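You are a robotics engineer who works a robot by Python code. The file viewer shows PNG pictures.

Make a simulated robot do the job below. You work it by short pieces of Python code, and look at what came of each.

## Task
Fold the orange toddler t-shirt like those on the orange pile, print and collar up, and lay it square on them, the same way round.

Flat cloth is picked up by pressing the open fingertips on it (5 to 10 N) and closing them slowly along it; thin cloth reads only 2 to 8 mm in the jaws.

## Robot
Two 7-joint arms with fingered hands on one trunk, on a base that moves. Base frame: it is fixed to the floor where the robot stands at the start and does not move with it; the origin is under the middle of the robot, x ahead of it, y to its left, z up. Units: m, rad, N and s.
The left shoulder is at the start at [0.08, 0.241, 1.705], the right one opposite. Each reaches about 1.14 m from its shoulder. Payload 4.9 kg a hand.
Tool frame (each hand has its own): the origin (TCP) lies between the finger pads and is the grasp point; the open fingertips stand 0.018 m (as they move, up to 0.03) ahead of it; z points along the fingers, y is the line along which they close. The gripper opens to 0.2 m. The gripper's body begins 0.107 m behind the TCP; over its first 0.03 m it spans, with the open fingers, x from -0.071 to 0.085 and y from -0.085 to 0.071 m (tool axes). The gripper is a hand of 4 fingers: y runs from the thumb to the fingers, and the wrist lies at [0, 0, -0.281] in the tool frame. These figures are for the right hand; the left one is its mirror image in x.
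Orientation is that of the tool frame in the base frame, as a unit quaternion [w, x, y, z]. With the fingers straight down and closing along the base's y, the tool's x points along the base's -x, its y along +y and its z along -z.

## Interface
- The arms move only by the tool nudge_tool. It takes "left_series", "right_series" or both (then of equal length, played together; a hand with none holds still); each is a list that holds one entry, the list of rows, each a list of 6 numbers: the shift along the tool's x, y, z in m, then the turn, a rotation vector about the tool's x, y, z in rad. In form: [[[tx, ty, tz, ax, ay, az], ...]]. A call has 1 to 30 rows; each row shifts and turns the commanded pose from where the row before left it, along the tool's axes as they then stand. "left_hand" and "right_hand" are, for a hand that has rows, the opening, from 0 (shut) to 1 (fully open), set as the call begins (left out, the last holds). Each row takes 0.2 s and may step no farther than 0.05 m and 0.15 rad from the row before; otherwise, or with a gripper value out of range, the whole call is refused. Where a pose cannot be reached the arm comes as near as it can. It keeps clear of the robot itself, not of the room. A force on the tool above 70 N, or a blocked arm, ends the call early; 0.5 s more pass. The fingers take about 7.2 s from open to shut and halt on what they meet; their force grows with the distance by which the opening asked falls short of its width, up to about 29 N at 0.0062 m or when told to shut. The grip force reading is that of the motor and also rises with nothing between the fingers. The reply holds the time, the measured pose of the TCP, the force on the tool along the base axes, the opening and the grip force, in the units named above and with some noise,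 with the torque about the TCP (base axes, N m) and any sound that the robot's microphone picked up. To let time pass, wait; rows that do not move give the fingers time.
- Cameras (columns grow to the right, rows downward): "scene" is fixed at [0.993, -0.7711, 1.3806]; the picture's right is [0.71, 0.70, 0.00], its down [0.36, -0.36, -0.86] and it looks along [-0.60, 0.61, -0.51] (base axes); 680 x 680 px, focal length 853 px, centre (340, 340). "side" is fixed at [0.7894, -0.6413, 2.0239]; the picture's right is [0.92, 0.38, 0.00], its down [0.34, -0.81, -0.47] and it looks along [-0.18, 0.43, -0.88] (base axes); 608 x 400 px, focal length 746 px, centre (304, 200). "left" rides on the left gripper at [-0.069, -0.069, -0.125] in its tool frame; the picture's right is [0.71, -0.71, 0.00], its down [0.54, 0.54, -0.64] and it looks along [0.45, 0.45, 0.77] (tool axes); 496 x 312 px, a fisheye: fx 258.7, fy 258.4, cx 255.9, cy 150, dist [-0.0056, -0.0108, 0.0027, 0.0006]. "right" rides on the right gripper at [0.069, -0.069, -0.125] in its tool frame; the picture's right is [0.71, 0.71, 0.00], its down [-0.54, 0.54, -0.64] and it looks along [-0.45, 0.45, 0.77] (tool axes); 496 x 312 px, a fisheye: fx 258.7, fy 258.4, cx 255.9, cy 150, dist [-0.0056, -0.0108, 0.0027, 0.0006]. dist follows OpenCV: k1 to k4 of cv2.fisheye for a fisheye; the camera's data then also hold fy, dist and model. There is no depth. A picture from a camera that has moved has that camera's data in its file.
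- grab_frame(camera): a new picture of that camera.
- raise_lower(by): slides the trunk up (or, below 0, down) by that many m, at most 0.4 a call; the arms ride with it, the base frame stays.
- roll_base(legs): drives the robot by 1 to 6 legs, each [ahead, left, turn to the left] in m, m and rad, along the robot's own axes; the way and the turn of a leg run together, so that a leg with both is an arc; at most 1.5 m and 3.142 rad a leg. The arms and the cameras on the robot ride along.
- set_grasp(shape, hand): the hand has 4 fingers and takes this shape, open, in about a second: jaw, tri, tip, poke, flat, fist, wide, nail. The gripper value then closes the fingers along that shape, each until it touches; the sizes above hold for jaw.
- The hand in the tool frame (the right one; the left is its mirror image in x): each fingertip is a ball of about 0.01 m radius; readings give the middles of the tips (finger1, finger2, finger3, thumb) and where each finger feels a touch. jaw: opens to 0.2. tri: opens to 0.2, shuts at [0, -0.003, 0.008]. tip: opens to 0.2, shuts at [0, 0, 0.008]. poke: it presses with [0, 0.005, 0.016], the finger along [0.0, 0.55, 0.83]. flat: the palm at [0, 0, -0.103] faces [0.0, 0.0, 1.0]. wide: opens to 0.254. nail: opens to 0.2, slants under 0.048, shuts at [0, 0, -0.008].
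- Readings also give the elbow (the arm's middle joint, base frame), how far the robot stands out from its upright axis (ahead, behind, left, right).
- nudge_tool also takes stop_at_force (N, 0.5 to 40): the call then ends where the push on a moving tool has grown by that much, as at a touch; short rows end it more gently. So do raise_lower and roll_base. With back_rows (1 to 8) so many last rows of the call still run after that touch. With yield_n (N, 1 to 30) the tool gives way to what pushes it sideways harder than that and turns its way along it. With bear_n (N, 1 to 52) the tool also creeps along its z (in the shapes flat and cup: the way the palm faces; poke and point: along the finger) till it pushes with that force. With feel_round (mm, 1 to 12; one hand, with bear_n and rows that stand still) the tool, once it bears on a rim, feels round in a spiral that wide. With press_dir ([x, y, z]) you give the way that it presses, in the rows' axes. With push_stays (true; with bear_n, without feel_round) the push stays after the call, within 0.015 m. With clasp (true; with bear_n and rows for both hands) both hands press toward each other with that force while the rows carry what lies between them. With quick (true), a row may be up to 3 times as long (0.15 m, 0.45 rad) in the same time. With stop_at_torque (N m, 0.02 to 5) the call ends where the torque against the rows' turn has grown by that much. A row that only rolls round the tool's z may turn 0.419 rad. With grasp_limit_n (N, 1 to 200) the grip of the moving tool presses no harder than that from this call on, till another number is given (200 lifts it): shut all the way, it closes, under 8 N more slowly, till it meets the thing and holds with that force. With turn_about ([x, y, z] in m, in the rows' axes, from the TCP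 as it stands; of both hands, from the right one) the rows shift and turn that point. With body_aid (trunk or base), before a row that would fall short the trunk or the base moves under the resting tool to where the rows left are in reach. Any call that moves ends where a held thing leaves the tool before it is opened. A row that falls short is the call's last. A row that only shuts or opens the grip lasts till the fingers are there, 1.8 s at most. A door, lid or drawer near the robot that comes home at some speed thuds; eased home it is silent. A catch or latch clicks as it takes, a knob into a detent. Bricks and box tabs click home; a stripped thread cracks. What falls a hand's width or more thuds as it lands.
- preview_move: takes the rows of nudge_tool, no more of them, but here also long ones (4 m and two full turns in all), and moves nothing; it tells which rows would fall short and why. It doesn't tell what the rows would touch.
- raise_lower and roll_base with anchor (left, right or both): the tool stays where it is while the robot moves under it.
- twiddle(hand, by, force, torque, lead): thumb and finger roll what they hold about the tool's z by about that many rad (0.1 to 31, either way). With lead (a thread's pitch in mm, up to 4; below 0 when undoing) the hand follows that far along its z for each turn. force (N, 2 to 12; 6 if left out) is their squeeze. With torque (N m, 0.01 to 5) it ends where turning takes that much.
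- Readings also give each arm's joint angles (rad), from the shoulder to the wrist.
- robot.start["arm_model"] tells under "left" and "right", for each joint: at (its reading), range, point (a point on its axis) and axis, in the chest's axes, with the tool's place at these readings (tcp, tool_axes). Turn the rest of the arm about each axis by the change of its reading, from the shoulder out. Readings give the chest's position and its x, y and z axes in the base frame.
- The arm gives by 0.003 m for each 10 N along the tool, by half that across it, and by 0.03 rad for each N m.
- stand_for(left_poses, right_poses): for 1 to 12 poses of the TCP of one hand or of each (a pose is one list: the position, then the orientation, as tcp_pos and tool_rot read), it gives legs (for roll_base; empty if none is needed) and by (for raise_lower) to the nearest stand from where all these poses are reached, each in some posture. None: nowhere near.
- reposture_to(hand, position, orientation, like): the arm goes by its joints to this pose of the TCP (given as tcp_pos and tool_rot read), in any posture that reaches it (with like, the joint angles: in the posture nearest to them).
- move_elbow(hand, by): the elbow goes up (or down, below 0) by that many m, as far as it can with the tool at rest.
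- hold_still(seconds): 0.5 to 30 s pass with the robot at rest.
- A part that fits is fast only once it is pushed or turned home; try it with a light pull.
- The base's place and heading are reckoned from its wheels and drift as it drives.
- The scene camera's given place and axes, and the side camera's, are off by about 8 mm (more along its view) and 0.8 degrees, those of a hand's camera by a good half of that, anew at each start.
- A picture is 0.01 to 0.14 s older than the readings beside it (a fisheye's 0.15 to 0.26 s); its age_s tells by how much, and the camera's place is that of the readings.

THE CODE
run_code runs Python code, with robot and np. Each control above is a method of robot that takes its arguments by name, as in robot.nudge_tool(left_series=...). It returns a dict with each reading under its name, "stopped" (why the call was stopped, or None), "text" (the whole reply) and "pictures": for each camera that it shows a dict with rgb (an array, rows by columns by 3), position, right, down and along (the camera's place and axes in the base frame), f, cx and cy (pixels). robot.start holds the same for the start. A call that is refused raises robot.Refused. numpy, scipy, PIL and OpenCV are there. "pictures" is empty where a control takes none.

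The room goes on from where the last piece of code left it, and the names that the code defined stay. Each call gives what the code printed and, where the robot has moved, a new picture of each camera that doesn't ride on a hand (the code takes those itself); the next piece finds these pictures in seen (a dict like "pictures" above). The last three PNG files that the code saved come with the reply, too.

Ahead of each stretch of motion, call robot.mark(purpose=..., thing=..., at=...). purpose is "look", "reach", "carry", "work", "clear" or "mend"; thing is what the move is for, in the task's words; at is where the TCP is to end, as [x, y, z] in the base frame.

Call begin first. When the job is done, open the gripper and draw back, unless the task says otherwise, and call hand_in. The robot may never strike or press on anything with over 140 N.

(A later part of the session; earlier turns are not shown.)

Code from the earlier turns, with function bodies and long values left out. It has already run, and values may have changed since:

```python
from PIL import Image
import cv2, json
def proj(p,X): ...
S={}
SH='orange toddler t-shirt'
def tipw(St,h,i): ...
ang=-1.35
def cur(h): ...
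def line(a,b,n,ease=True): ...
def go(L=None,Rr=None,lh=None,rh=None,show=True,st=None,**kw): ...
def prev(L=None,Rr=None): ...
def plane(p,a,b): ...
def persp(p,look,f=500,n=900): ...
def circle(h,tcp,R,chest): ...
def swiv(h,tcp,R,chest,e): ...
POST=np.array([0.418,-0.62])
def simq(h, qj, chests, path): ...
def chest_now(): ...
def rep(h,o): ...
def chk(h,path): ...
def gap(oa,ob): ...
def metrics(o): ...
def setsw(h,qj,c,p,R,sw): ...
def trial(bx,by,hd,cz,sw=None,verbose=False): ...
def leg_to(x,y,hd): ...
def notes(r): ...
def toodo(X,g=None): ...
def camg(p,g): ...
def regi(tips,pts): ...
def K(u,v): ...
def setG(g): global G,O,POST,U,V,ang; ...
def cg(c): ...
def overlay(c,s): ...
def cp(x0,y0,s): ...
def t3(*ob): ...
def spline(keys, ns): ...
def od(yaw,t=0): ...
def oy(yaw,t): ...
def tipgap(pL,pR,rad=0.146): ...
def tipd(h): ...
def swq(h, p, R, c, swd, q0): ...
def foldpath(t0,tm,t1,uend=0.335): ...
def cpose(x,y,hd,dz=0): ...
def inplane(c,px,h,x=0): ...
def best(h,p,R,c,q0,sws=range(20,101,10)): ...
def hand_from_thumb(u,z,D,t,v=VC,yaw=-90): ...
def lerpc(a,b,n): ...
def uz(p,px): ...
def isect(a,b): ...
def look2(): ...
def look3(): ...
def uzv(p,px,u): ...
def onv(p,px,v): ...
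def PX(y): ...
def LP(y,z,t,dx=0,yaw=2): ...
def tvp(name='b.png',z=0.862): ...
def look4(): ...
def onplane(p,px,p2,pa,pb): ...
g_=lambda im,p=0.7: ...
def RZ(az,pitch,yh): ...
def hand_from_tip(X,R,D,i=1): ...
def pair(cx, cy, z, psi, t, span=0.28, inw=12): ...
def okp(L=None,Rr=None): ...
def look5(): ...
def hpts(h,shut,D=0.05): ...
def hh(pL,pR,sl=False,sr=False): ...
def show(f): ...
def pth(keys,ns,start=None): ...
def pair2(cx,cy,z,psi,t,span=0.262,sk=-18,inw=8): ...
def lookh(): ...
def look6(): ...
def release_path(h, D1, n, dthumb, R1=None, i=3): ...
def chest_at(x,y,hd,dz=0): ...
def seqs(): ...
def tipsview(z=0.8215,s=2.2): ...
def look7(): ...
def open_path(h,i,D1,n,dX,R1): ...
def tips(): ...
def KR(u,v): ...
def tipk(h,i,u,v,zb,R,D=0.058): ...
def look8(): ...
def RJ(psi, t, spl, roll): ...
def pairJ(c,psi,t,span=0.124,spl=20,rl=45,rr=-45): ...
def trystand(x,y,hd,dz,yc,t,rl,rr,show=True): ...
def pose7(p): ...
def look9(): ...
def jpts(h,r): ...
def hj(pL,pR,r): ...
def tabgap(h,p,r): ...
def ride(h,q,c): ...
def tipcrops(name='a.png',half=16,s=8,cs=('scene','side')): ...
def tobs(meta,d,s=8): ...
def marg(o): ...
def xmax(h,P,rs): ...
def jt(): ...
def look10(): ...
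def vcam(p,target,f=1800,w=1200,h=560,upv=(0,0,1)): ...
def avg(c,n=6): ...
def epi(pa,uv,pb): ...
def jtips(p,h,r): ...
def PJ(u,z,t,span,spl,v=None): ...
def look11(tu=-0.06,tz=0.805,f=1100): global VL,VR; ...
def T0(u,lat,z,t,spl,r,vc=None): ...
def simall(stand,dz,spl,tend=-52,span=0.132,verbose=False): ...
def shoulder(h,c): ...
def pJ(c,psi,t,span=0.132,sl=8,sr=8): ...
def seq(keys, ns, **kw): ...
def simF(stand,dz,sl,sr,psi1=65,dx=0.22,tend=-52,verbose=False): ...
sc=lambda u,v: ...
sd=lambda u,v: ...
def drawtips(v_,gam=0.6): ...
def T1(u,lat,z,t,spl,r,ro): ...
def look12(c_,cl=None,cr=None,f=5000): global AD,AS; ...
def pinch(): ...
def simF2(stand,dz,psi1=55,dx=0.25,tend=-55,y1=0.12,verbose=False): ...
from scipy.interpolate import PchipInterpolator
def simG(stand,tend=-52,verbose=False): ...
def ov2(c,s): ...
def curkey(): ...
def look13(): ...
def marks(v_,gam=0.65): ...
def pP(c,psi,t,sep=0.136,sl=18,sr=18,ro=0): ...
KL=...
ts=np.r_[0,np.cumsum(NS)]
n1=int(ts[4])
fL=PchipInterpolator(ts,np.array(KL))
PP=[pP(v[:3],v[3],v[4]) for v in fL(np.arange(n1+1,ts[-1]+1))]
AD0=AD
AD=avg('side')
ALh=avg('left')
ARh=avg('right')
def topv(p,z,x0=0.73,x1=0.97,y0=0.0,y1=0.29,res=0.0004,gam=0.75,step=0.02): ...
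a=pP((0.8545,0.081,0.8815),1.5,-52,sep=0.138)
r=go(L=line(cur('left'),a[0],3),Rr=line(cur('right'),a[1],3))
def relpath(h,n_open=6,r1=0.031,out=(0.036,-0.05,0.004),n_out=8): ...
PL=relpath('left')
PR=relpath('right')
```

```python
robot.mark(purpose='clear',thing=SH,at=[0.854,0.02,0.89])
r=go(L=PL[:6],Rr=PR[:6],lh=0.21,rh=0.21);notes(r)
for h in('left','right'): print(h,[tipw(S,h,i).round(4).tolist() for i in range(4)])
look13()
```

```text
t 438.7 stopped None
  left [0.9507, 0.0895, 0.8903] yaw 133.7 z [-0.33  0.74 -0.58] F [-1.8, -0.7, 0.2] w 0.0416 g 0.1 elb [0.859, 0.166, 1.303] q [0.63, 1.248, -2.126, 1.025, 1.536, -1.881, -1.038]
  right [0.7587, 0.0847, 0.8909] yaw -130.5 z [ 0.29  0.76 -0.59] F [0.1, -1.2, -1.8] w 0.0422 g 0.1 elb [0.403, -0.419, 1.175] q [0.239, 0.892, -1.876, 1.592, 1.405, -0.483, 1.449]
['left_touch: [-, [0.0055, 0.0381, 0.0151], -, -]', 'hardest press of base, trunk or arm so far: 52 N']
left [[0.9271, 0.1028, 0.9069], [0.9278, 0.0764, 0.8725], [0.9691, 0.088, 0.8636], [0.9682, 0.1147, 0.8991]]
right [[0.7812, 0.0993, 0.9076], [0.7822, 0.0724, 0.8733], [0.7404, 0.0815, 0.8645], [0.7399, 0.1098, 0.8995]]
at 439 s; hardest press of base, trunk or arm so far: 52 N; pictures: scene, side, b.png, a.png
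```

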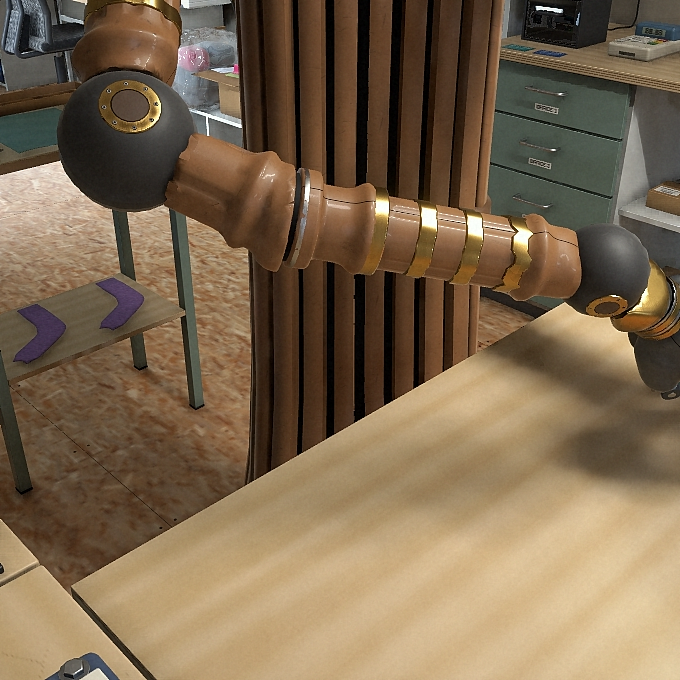

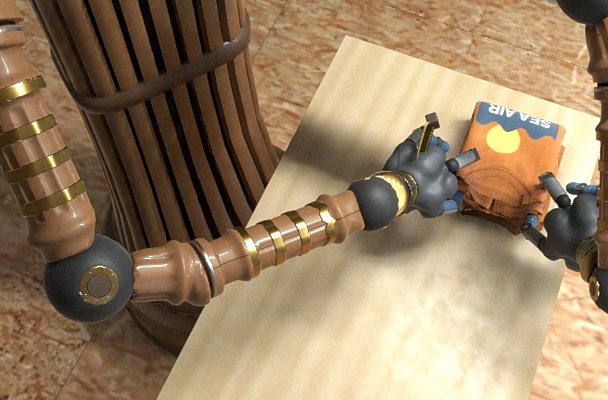

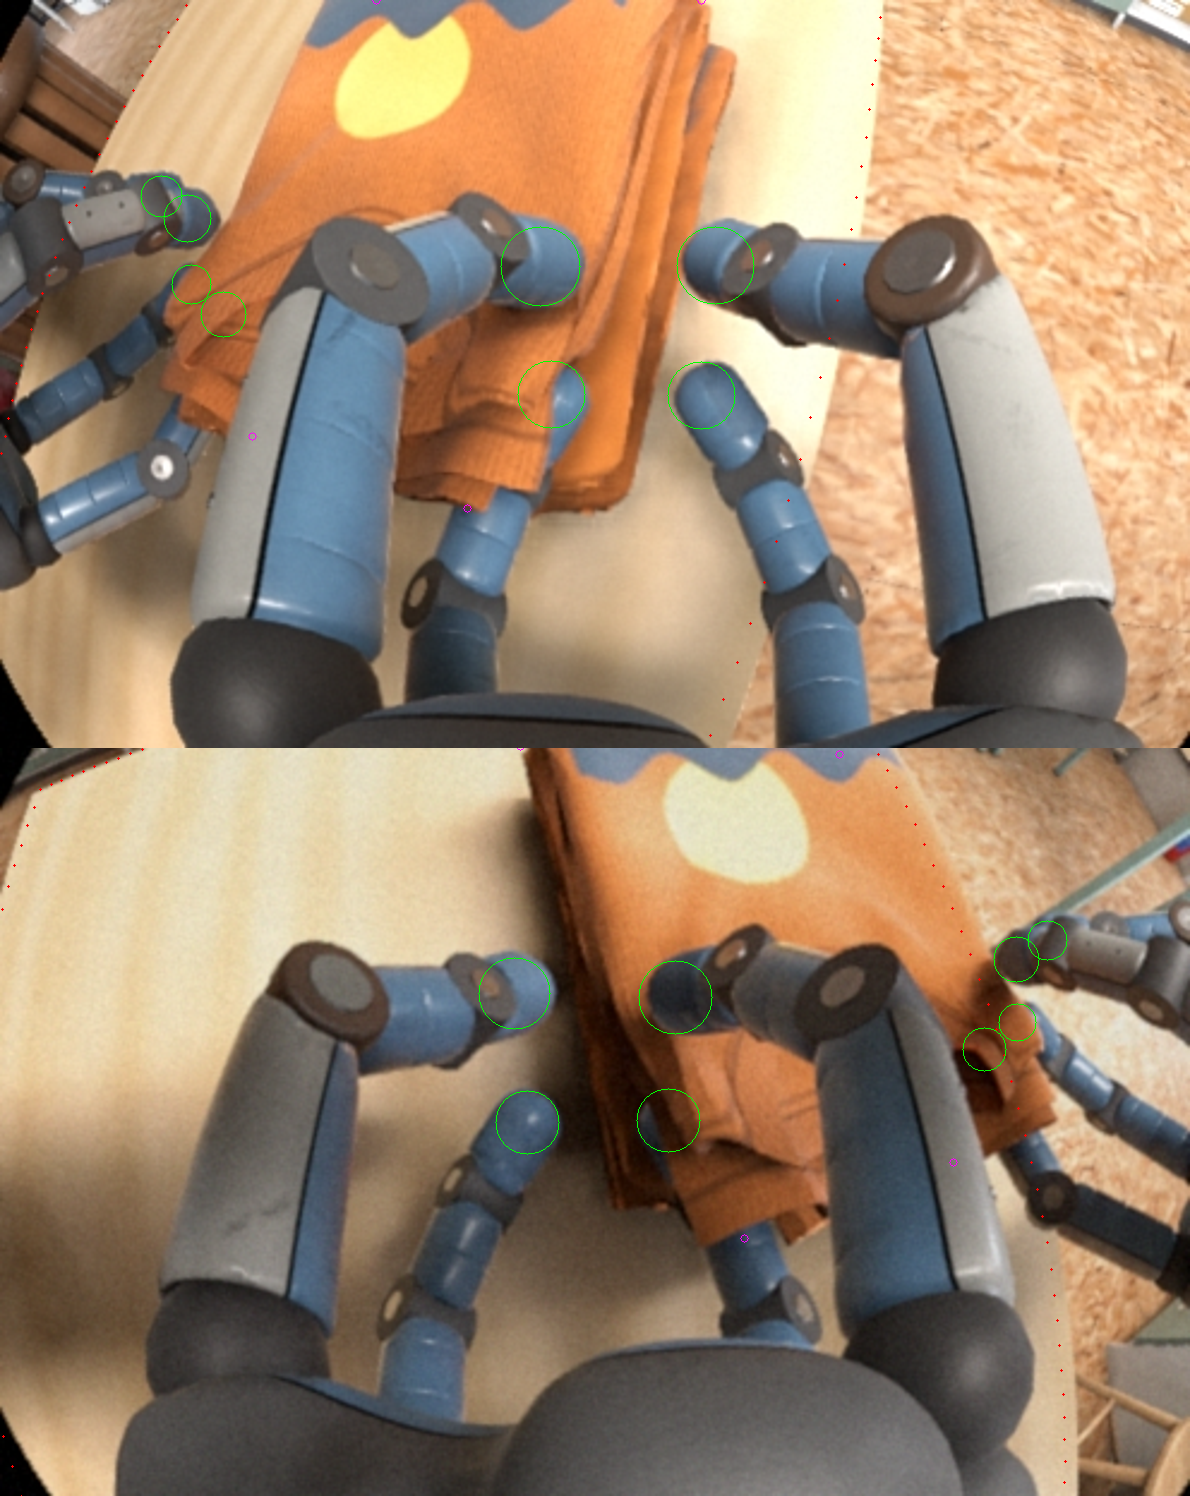

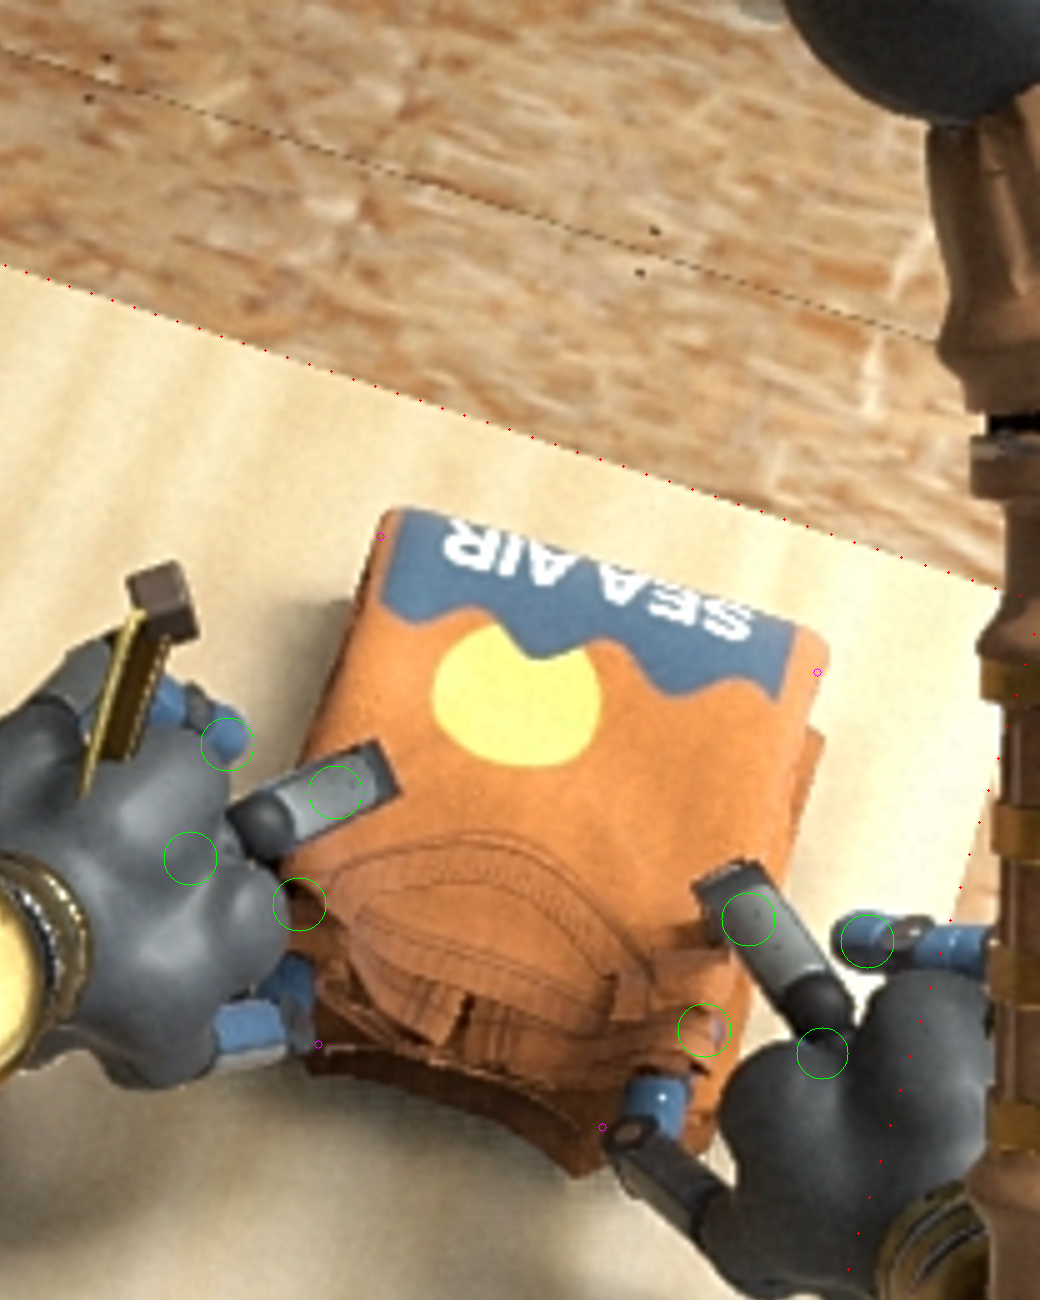

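```python
r=go(L=PL[6:],Rr=PR[6:]);notes(r)
look13()
```

```text
t 440.8 stopped None
  left [0.9877, 0.0398, 0.8935] yaw 133.7 z [-0.33  0.74 -0.58] F [-3.1, 0.3, -0.9] w 0.0413 g 0.1 elb [0.838, 0.088, 1.288] q [0.44, 1.206, -2.068, 0.688, 1.527, -1.904, -1.21]
  right [0.7225, 0.034, 0.8946] yaw -130.6 z [ 0.29  0.76 -0.59] F [1.1, 1.4, -1.6] w 0.0422 g 0.1 elb [0.359, -0.461, 1.178] q [0.414, 0.908, -1.965, 1.705, 1.415, -0.503, 1.401]
['hardest press of base, trunk or arm so far: 52 N']
at 441 s; hardest press of base, trunk or arm so far: 52 N; pictures: scene, side, b.png, a.png
```

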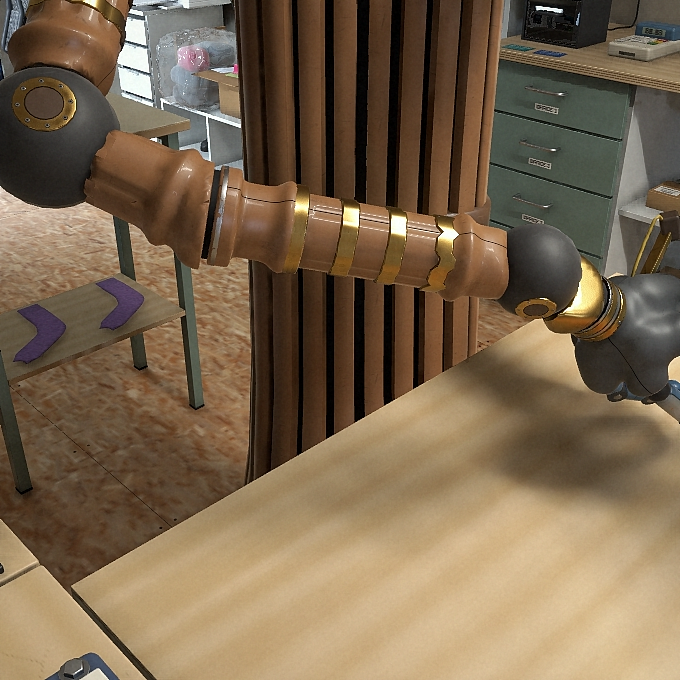

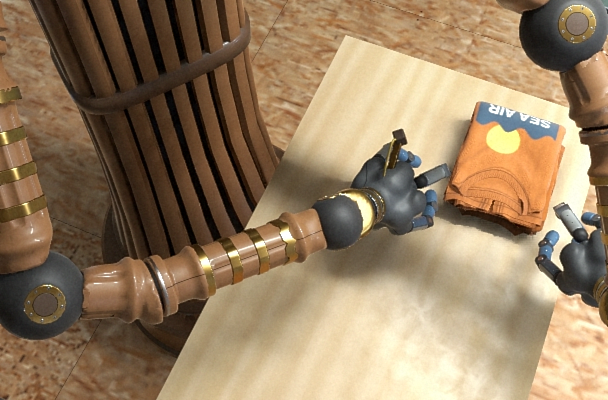

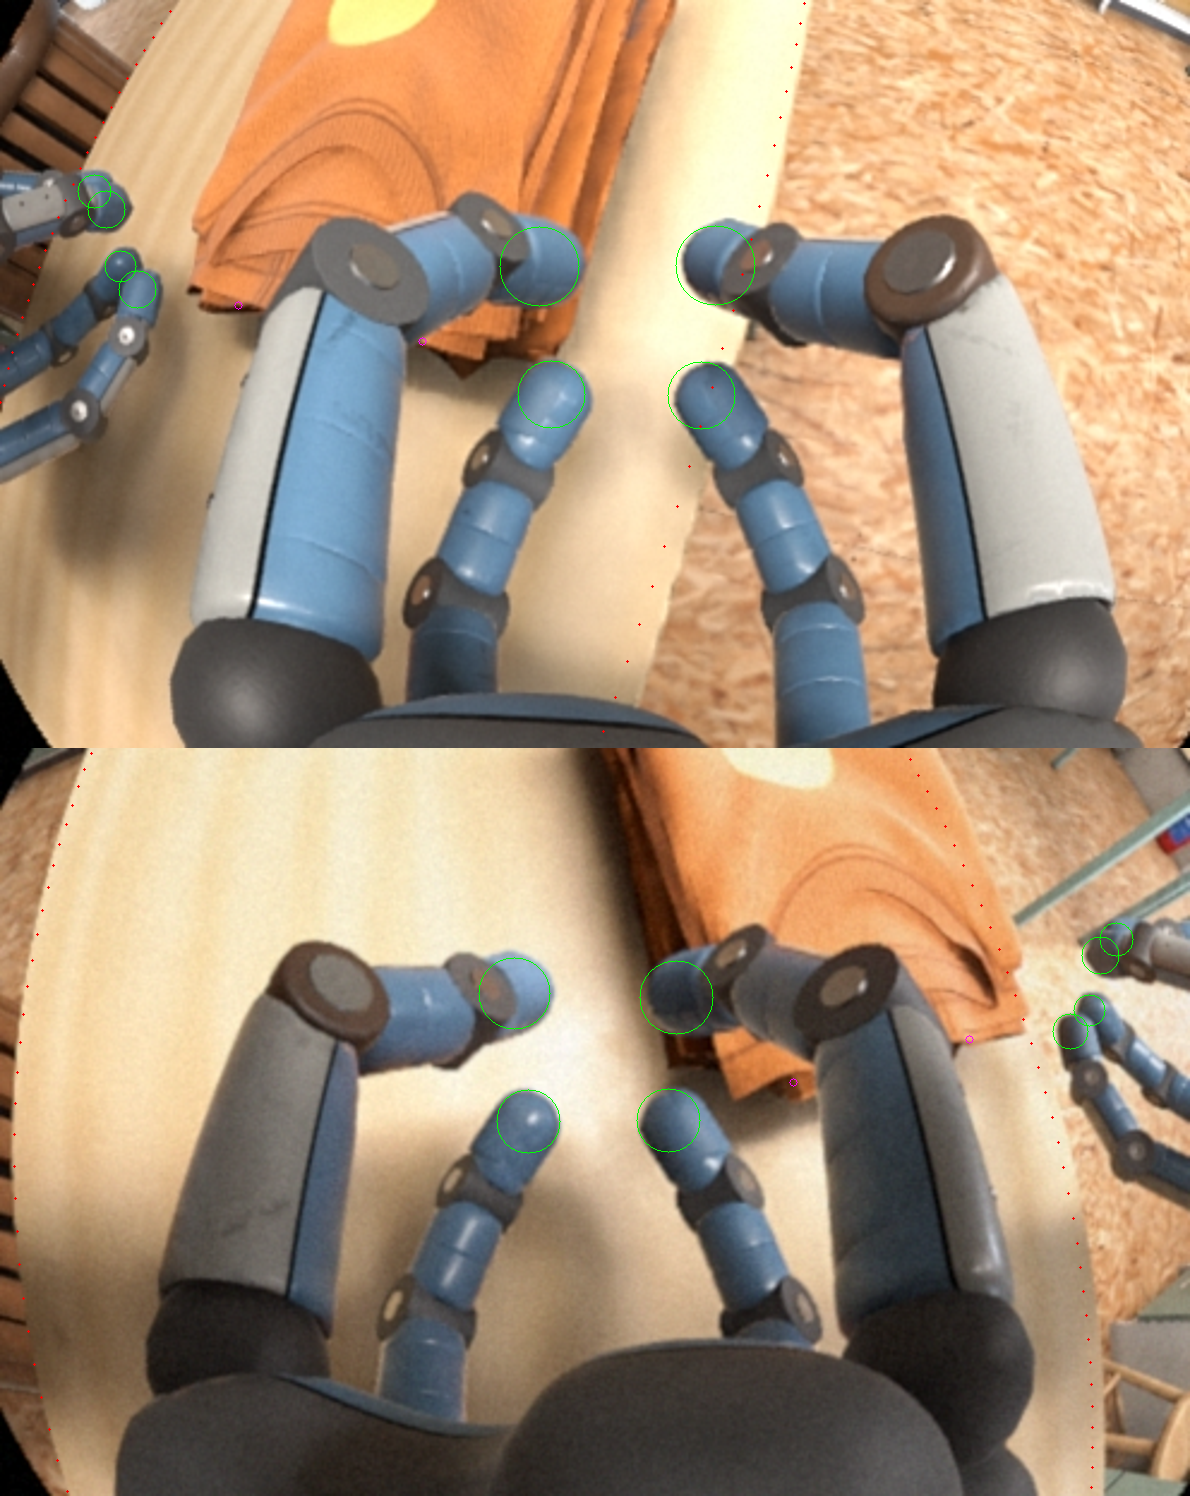

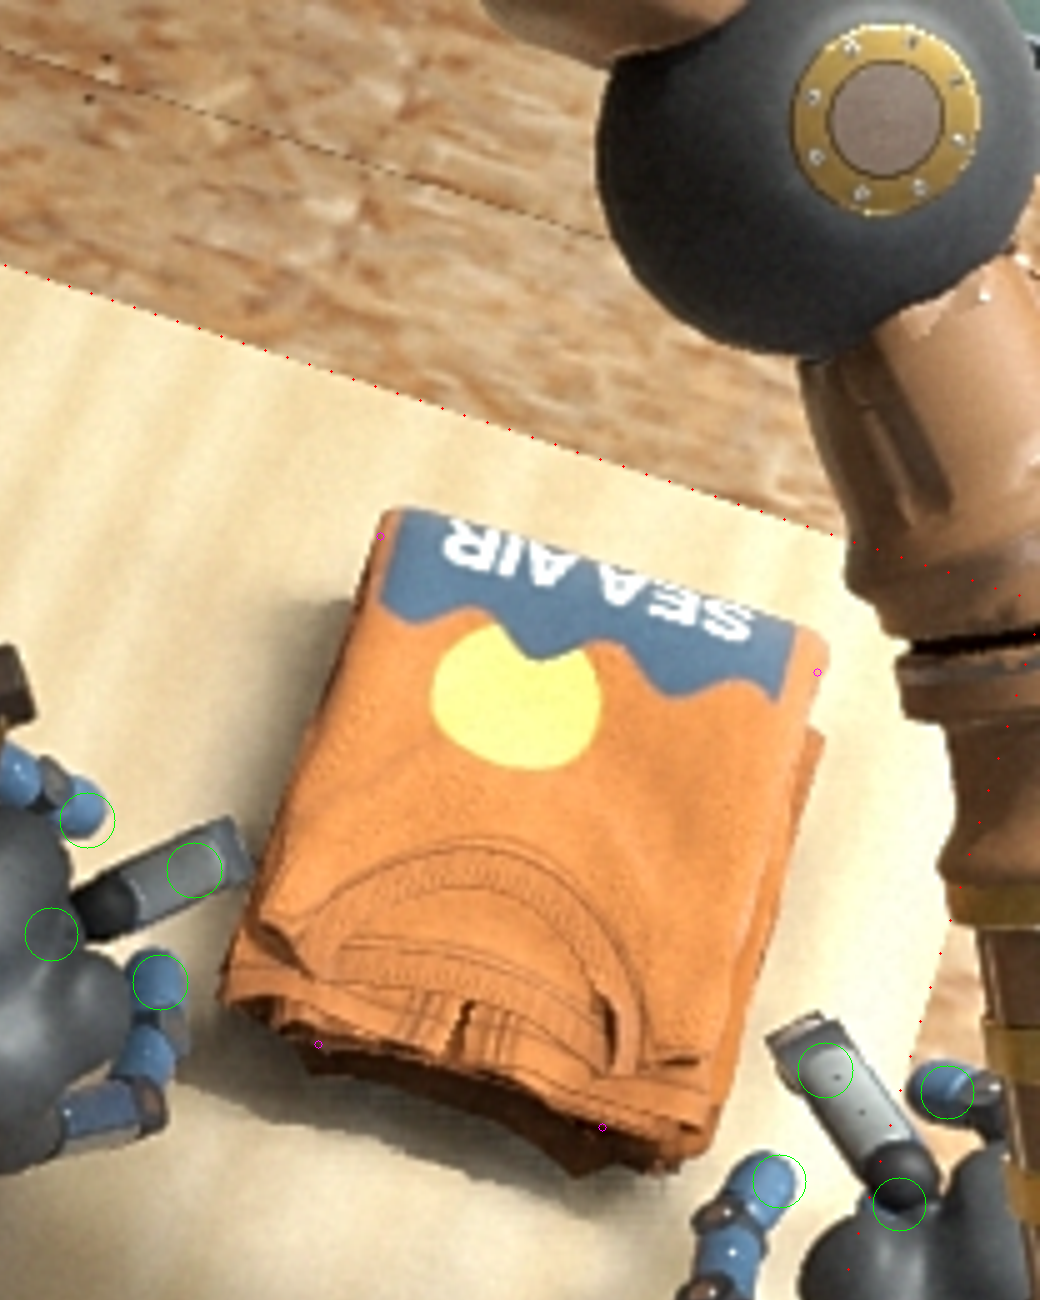

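```python
AD=avg('side',8);ALh=avg('left');ARh=avg('right')
Image.fromarray(np.vstack([np.hstack([topv(AD0,0.857),topv(AD,0.878)]),np.hstack([topv(ARh,0.878),topv(ALh,0.878)])])).save('a.png')
c_=np.array([0.855,0.07,0.87])
v1=vcam(ARh,c_,f=900,w=1200,h=640);v2=vcam(ALh,c_,f=900,w=1200,h=640);v3=vcam(AD,c_,f=7500,w=1200,h=800)
Image.fromarray(np.vstack([g_(v1['rgb'],0.9),g_(v2['rgb'],0.9)])).save('b.png');Image.fromarray(np.array(g_(v3['rgb'],0.9))).save('c.png')
```

```text
at 441 s; hardest press of base, trunk or arm so far: 52 N; pictures: a.png, b.png, c.png
```

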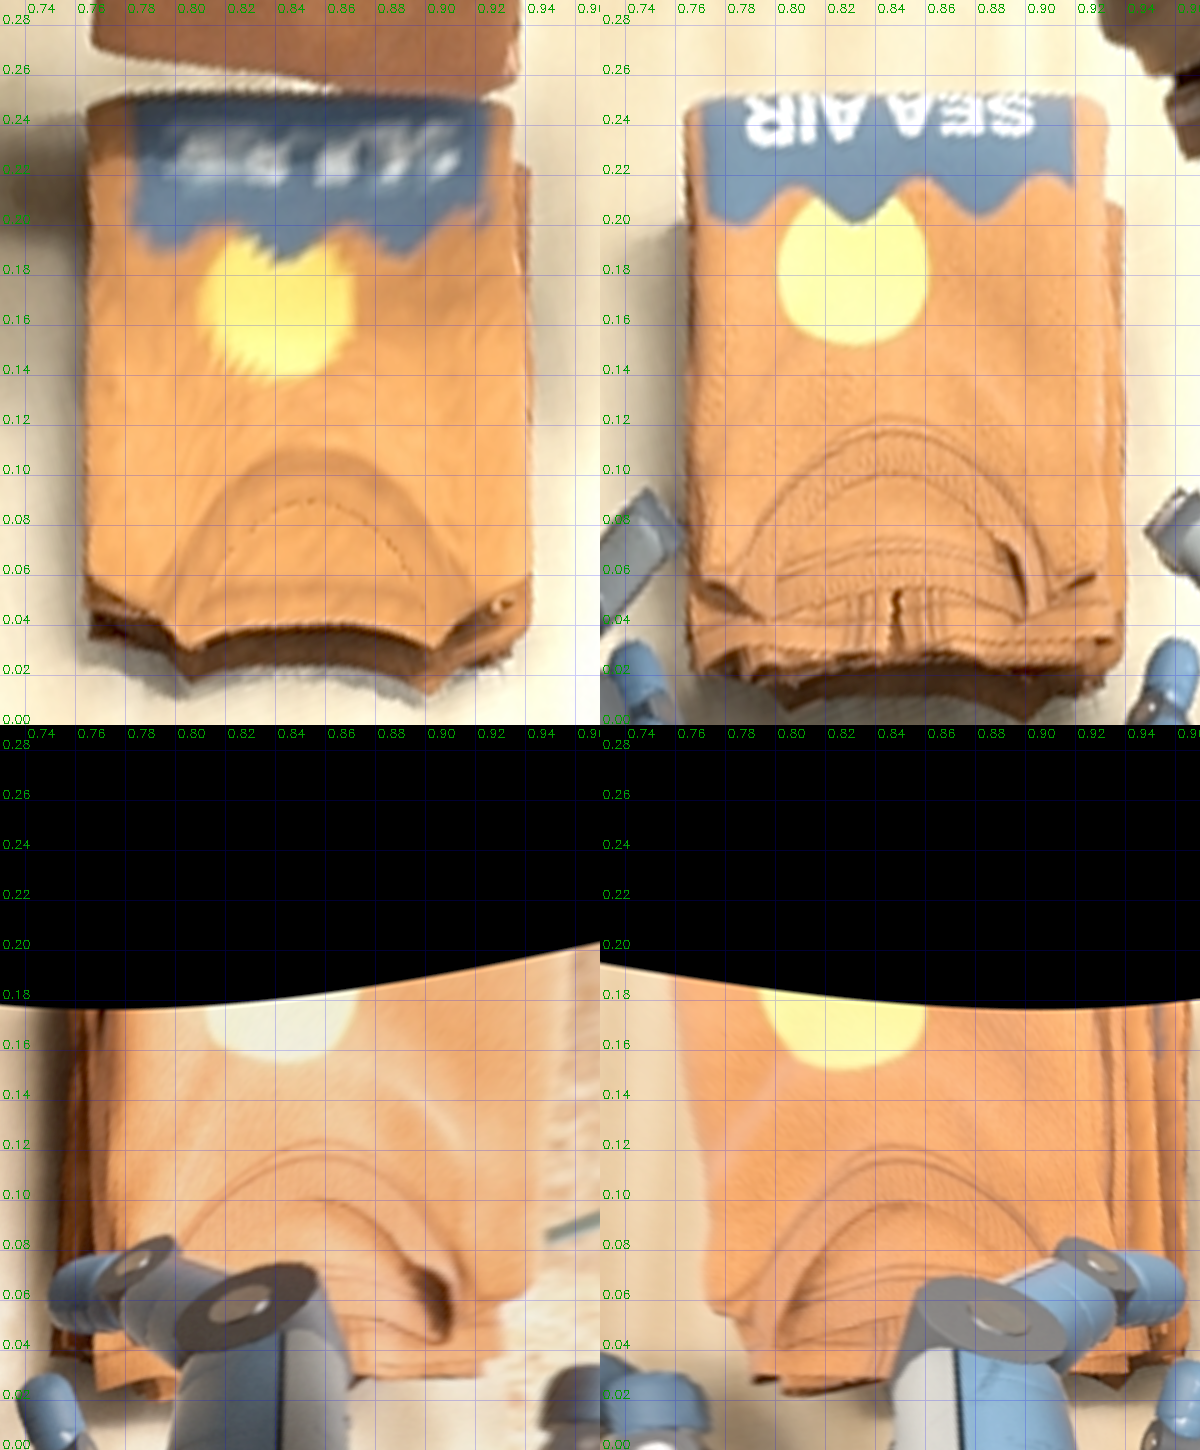

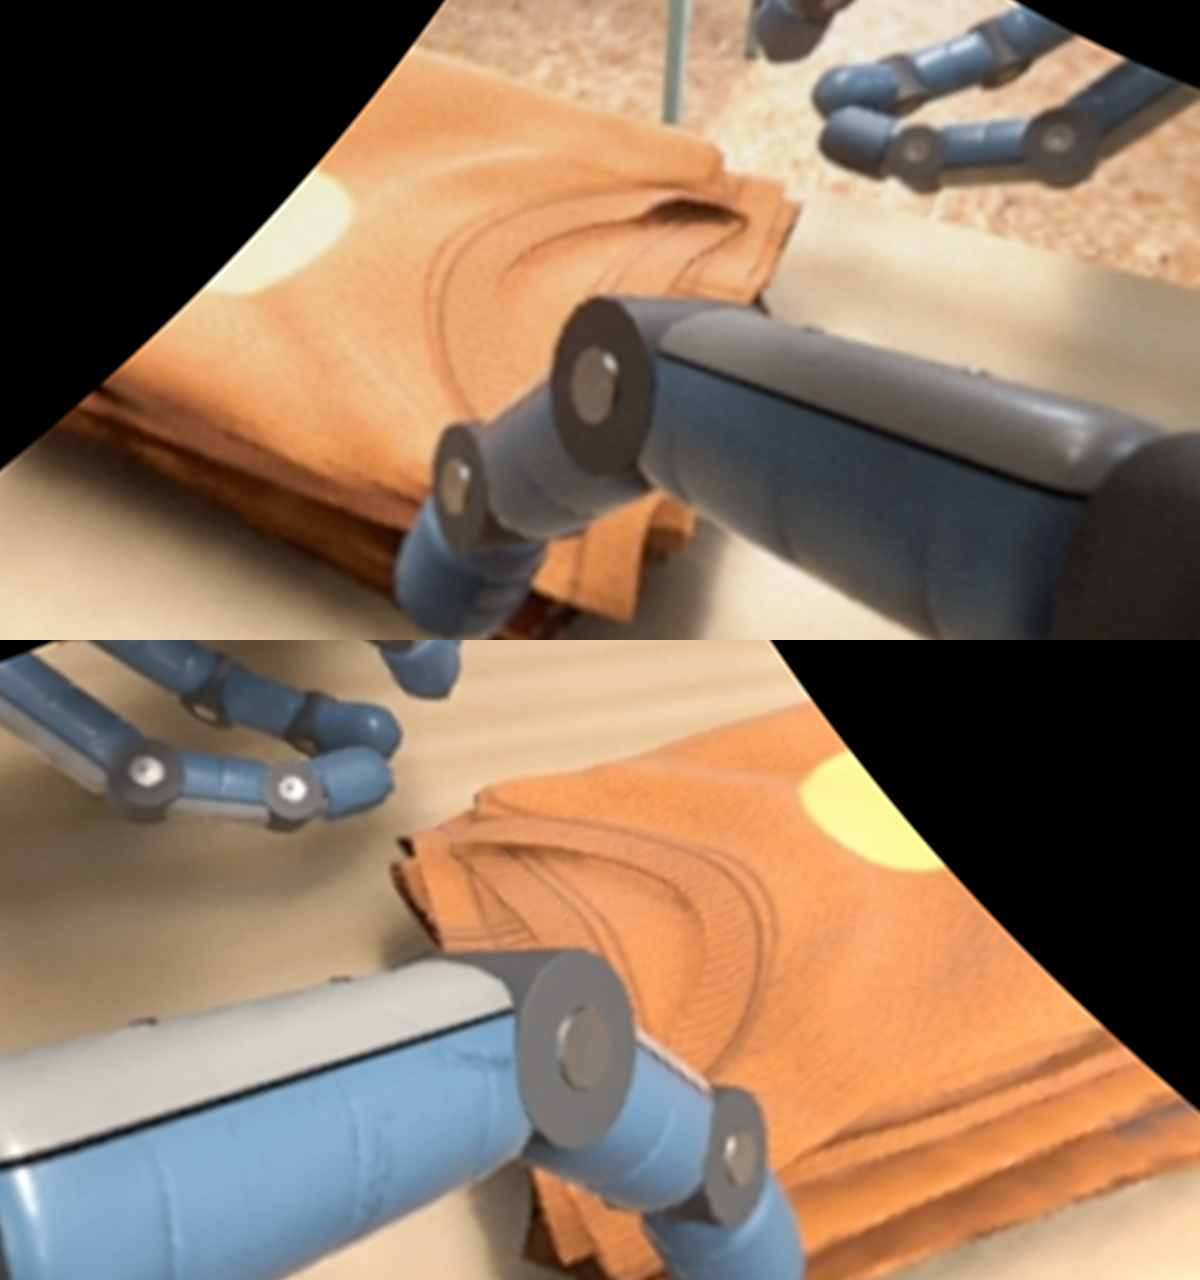

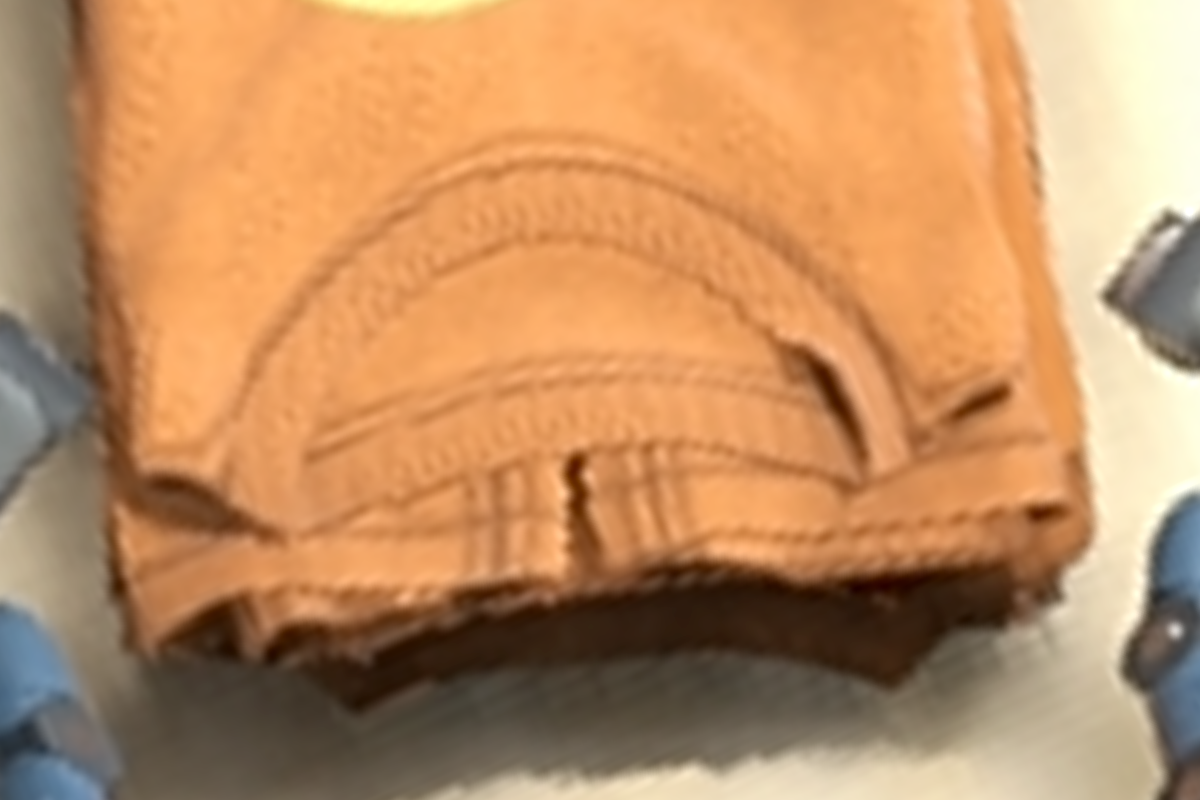

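```python
best_=[]
for name,(eL,eR,t) in dict(a=((0.93,0.0,1.09),(0.66,-0.02,1.08),-25),b=((0.92,-0.04,1.10),(0.65,-0.05,1.09),-20),c=((0.93,0.0,1.10),(0.65,0.02,1.09),-12)).items():
    EL=(np.array(eL),RJ(1.5-ang,t,-18,45));ER=(np.array(eR),RJ(1.5-ang,t,18,-45))
    ml=(cur('left')[0]+[-0.002,-0.015,0.07],RJ(1.5-ang,-44,-18,45));mr=(cur('right')[0]+[-0.01,-0.012,0.07],RJ(1.5-ang,-44,18,-45))
    PL=spline([cur('left'),ml,EL],[8,14]);PR=spline([cur('right'),mr,ER],[8,14]);rs=np.minimum(0.031+0.0028*np.arange(1,23),0.11)
    print(name,'hh',min(hj(PL,PR,rs)),hj(PL[-1:],PR[-1:],0.11));chk('left',PL);chk('right',PR);best_.append((PL,PR))
    def pilegap(h,P):
        o=[]
        for p,r_ in zip(P,rs):
            A=jpts(h,r_);X=p[0]+p[1].apply(A[:,:3]);d=np.maximum(np.maximum(np.array([0.76,0.015,0.8])-X,X-np.array([0.94,0.255,0.89])),0);o.append((np.linalg.norm(d,axis=1)-A[:,3]).min())
        return np.round(o,3)
    print('   pile gap',pilegap('left',PL)[[0,1,2,3,5,10,21]],pilegap('right',PR)[[0,1,2,3,5,10,21]])
```

```text
a hh 0.122 [0.099]
left end q [ 0.88  1.49 -1.78  1.56  1.72 -1.84 -0.91] elbow [0.888 0.273 1.42 ] post 0.792 min y 0.081 min z 1.283 |j6| 1.91 j4 0.64..1.56 j1 0.42..0.88 j3 2.07 j7 1.23 err 0.000
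right end q [ 0.38  1.25 -1.78  2.26  1.01 -1.11  2.14] elbow [ 0.416 -0.518  1.319] post 0.105 min y -0.518 min z 1.178 |j6| 1.11 j4 1.70..2.26 j1 0.38..0.42 j3 1.97 j7 2.14 err 0.000
   pile gap [0.012 0.011 0.011 0.015 0.028 0.074 0.157] [0.002 0.002 0.005 0.012 0.029 0.075 0.192]
b hh 0.121 [0.098]
left end q [ 0.86  1.48 -1.73  1.58  1.74 -1.8  -0.89] elbow [0.889 0.262 1.419] post 0.772 min y 0.081 min z 1.283 |j6| 1.91 j4 0.64..1.58 j1 0.42..0.86 j3 2.07 j7 1.23 err 0.000
right end q [ 0.4   1.31 -1.78  2.3   1.03 -1.18  2.15] elbow [ 0.414 -0.53   1.344] post 0.093 min y -0.530 min z 1.178 |j6| 1.18 j4 1.70..2.30 j1 0.39..0.42 j3 1.97 j7 2.15 err 0.000
   pile gap [0.012 0.011 0.011 0.014 0.027 0.077 0.187] [0.002 0.001 0.004 0.011 0.028 0.078 0.223]
c hh 0.133 [0.11]
left end q [ 1.02  1.47 -1.71  1.68  1.72 -1.72 -0.98] elbow [0.874 0.332 1.416] post 0.793 min y 0.081 min z 1.283 |j6| 1.91 j4 0.64..1.68 j1 0.42..1.02 j3 2.07 j7 1.23 err 0.000
right end q [ 0.12  1.31 -1.73  2.25  0.97 -1.39  2.32] elbow [ 0.499 -0.447  1.344] post 0.135 min y -0.488 min z 1.178 |j6| 1.39 j4 1.70..2.25 j1 0.12..0.42 j3 1.97 j7 2.32 err 0.000
   pile gap [0.012 0.011 0.011 0.014 0.028 0.077 0.181] [0.002 0.001 0.005 0.012 0.029 0.076 0.202]
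at 441 s; hardest press of base, trunk or arm so far: 52 N; pictures: none, as the robot has not moved
```

```python
for eR,t,sp in [((0.66,0.14,1.08),-15,18),((0.64,0.16,1.08),-10,14),((0.68,0.12,1.10),-10,14),((0.62,0.18,1.06),-10,10),((0.66,0.10,1.10),-5,10)]:
    ER=(np.array(eR),RJ(1.5-ang,t,sp,-45));mr=(cur('right')[0]+[-0.016,0.022,0.07],RJ(1.5-ang,-40,17,-45))
    PR=spline([cur('right'),mr,ER],[8,14]);print(eR,t,sp,pilegap('right',PR)[[0,1,2,3,5,10,21]]);chk('right',PR)
```

```text
(0.66, 0.14, 1.08) -15 18 [0.003 0.004 0.007 0.014 0.029 0.071 0.178]
right end q [-0.14  1.21 -1.65  2.1   0.9  -1.42  2.4 ] elbow [ 0.546 -0.344  1.307] post 0.158 min y -0.468 min z 1.178 |j6| 1.42 j4 1.70..2.10 j1 -0.14..0.42 j3 1.97 j7 2.40 err 0.000
(0.64, 0.16, 1.08) -10 14 [0.003 0.003 0.007 0.013 0.028 0.072 0.184]
right end q [-0.25  1.26 -1.64  2.04  1.01 -1.5   2.43] elbow [ 0.568 -0.303  1.327] post 0.157 min y -0.468 min z 1.178 |j6| 1.50 j4 1.70..2.07 j1 -0.25..0.42 j3 1.97 j7 2.43 err 0.000
(0.68, 0.12, 1.1) -10 14 [0.004 0.004 0.007 0.013 0.028 0.073 0.197]
right end q [-0.17  1.32 -1.62  2.02  1.08 -1.45  2.33] elbow [ 0.563 -0.341  1.353] post 0.158 min y -0.467 min z 1.178 |j6| 1.45 j4 1.70..2.05 j1 -0.17..0.42 j3 1.97 j7 2.33 err 0.000
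(0.62, 0.18, 1.06) -10 10 [0.003 0.003 0.007 0.014 0.029 0.069 0.168]
right end q [-0.3   1.24 -1.65  2.    1.05 -1.48  2.44] elbow [ 0.57  -0.284  1.318] post 0.157 min y -0.469 min z 1.178 |j6| 1.48 j4 1.70..2.04 j1 -0.30..0.42 j3 1.97 j7 2.44 err 0.000
(0.66, 0.1, 1.1) -5 10 [0.003 0.003 0.007 0.013 0.028 0.074 0.2  ]
right end q [-0.18  1.36 -1.64  2.02  1.18 -1.51  2.33] elbow [ 0.569 -0.338  1.371] post 0.159 min y -0.467 min z 1.178 |j6| 1.51 j4 1.70..2.05 j1 -0.18..0.42 j3 1.97 j7 2.33 err 0.000
at 441 s; hardest press of base, trunk or arm so far: 52 N; pictures: none, as the robot has not moved
```

```python
ER=(np.array([0.62,0.18,1.07]),RJ(1.5-ang,-12,12,-45));mr=(cur('right')[0]+[-0.035,0.06,0.055],RJ(1.5-ang,-41,16,-45))
PR=spline([cur('right'),mr,ER],[9,15])
EL=(np.array([0.93,0.03,1.13]),RJ(1.5-ang,-12,-18,45));ml=(cur('left')[0]+[0.0,-0.01,0.08],RJ(1.5-ang,-43,-18,45))
PL=spline([cur('left'),ml,EL],[9,15]);rs=np.minimum(0.031+0.0028*np.arange(1,25),0.11)
print('hh',min(hj(PL,PR,rs)),pilegap('left',PL)[[0,1,2,3,5,10,23]],pilegap('right',PR)[[0,1,2,3,5,10,23]]);chk('left',PL);o=chk('right',PR)
assert min(np.linalg.norm(x[1][:2]-POST) for x in o)>0.16
okp(L=PL,Rr=PR)
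robot.mark(purpose='clear',thing=SH,at=[0.62,0.18,1.07])
r=go(L=PL,Rr=PR,lh=1,rh=1);notes(r)
look13()
```

```text
hh 0.156 [0.012 0.011 0.011 0.014 0.027 0.074 0.2  ] [0.003 0.004 0.007 0.012 0.021 0.052 0.175]
left end q [ 1.08  1.51 -1.68  1.73  1.75 -1.75 -0.99] elbow [0.867 0.361 1.434] post 0.793 min y 0.081 min z 1.283 |j6| 1.91 j4 0.64..1.73 j1 0.42..1.08 j3 2.07 j7 1.23 err 0.000
right end q [-0.27  1.17 -1.6   2.04  0.98 -1.52  2.42] elbow [ 0.558 -0.291  1.293] post 0.168 min y -0.461 min z 1.178 |j6| 1.52 j4 1.70..2.06 j1 -0.27..0.42 j3 1.97 j7 2.42 err 0.000
t 446.1 stopped None
  left [0.9294, 0.0311, 1.1305] yaw 139.1 z [-0.31  0.19 -0.93] F [-3.4, -1.8, 0.2] w 0.1987 g 0.0 elb [0.864, 0.358, 1.473] q [1.079, 1.606, -1.758, 1.749, 1.824, -1.655, -1.005]
  right [0.6202, 0.1815, 1.0711] yaw -134.8 z [ 0.21  0.21 -0.96] F [0.9, 1.1, -1.4] w 0.1997 g 0.1 elb [0.5561, -0.29, 1.295] q [-0.278, 1.183, -1.604, 2.049, 0.976, -1.525, 2.436]
['hardest press of base, trunk or arm so far: 52 N']
at 446 s; hardest press of base, trunk or arm so far: 52 N; pictures: scene, side, b.png, a.png
```

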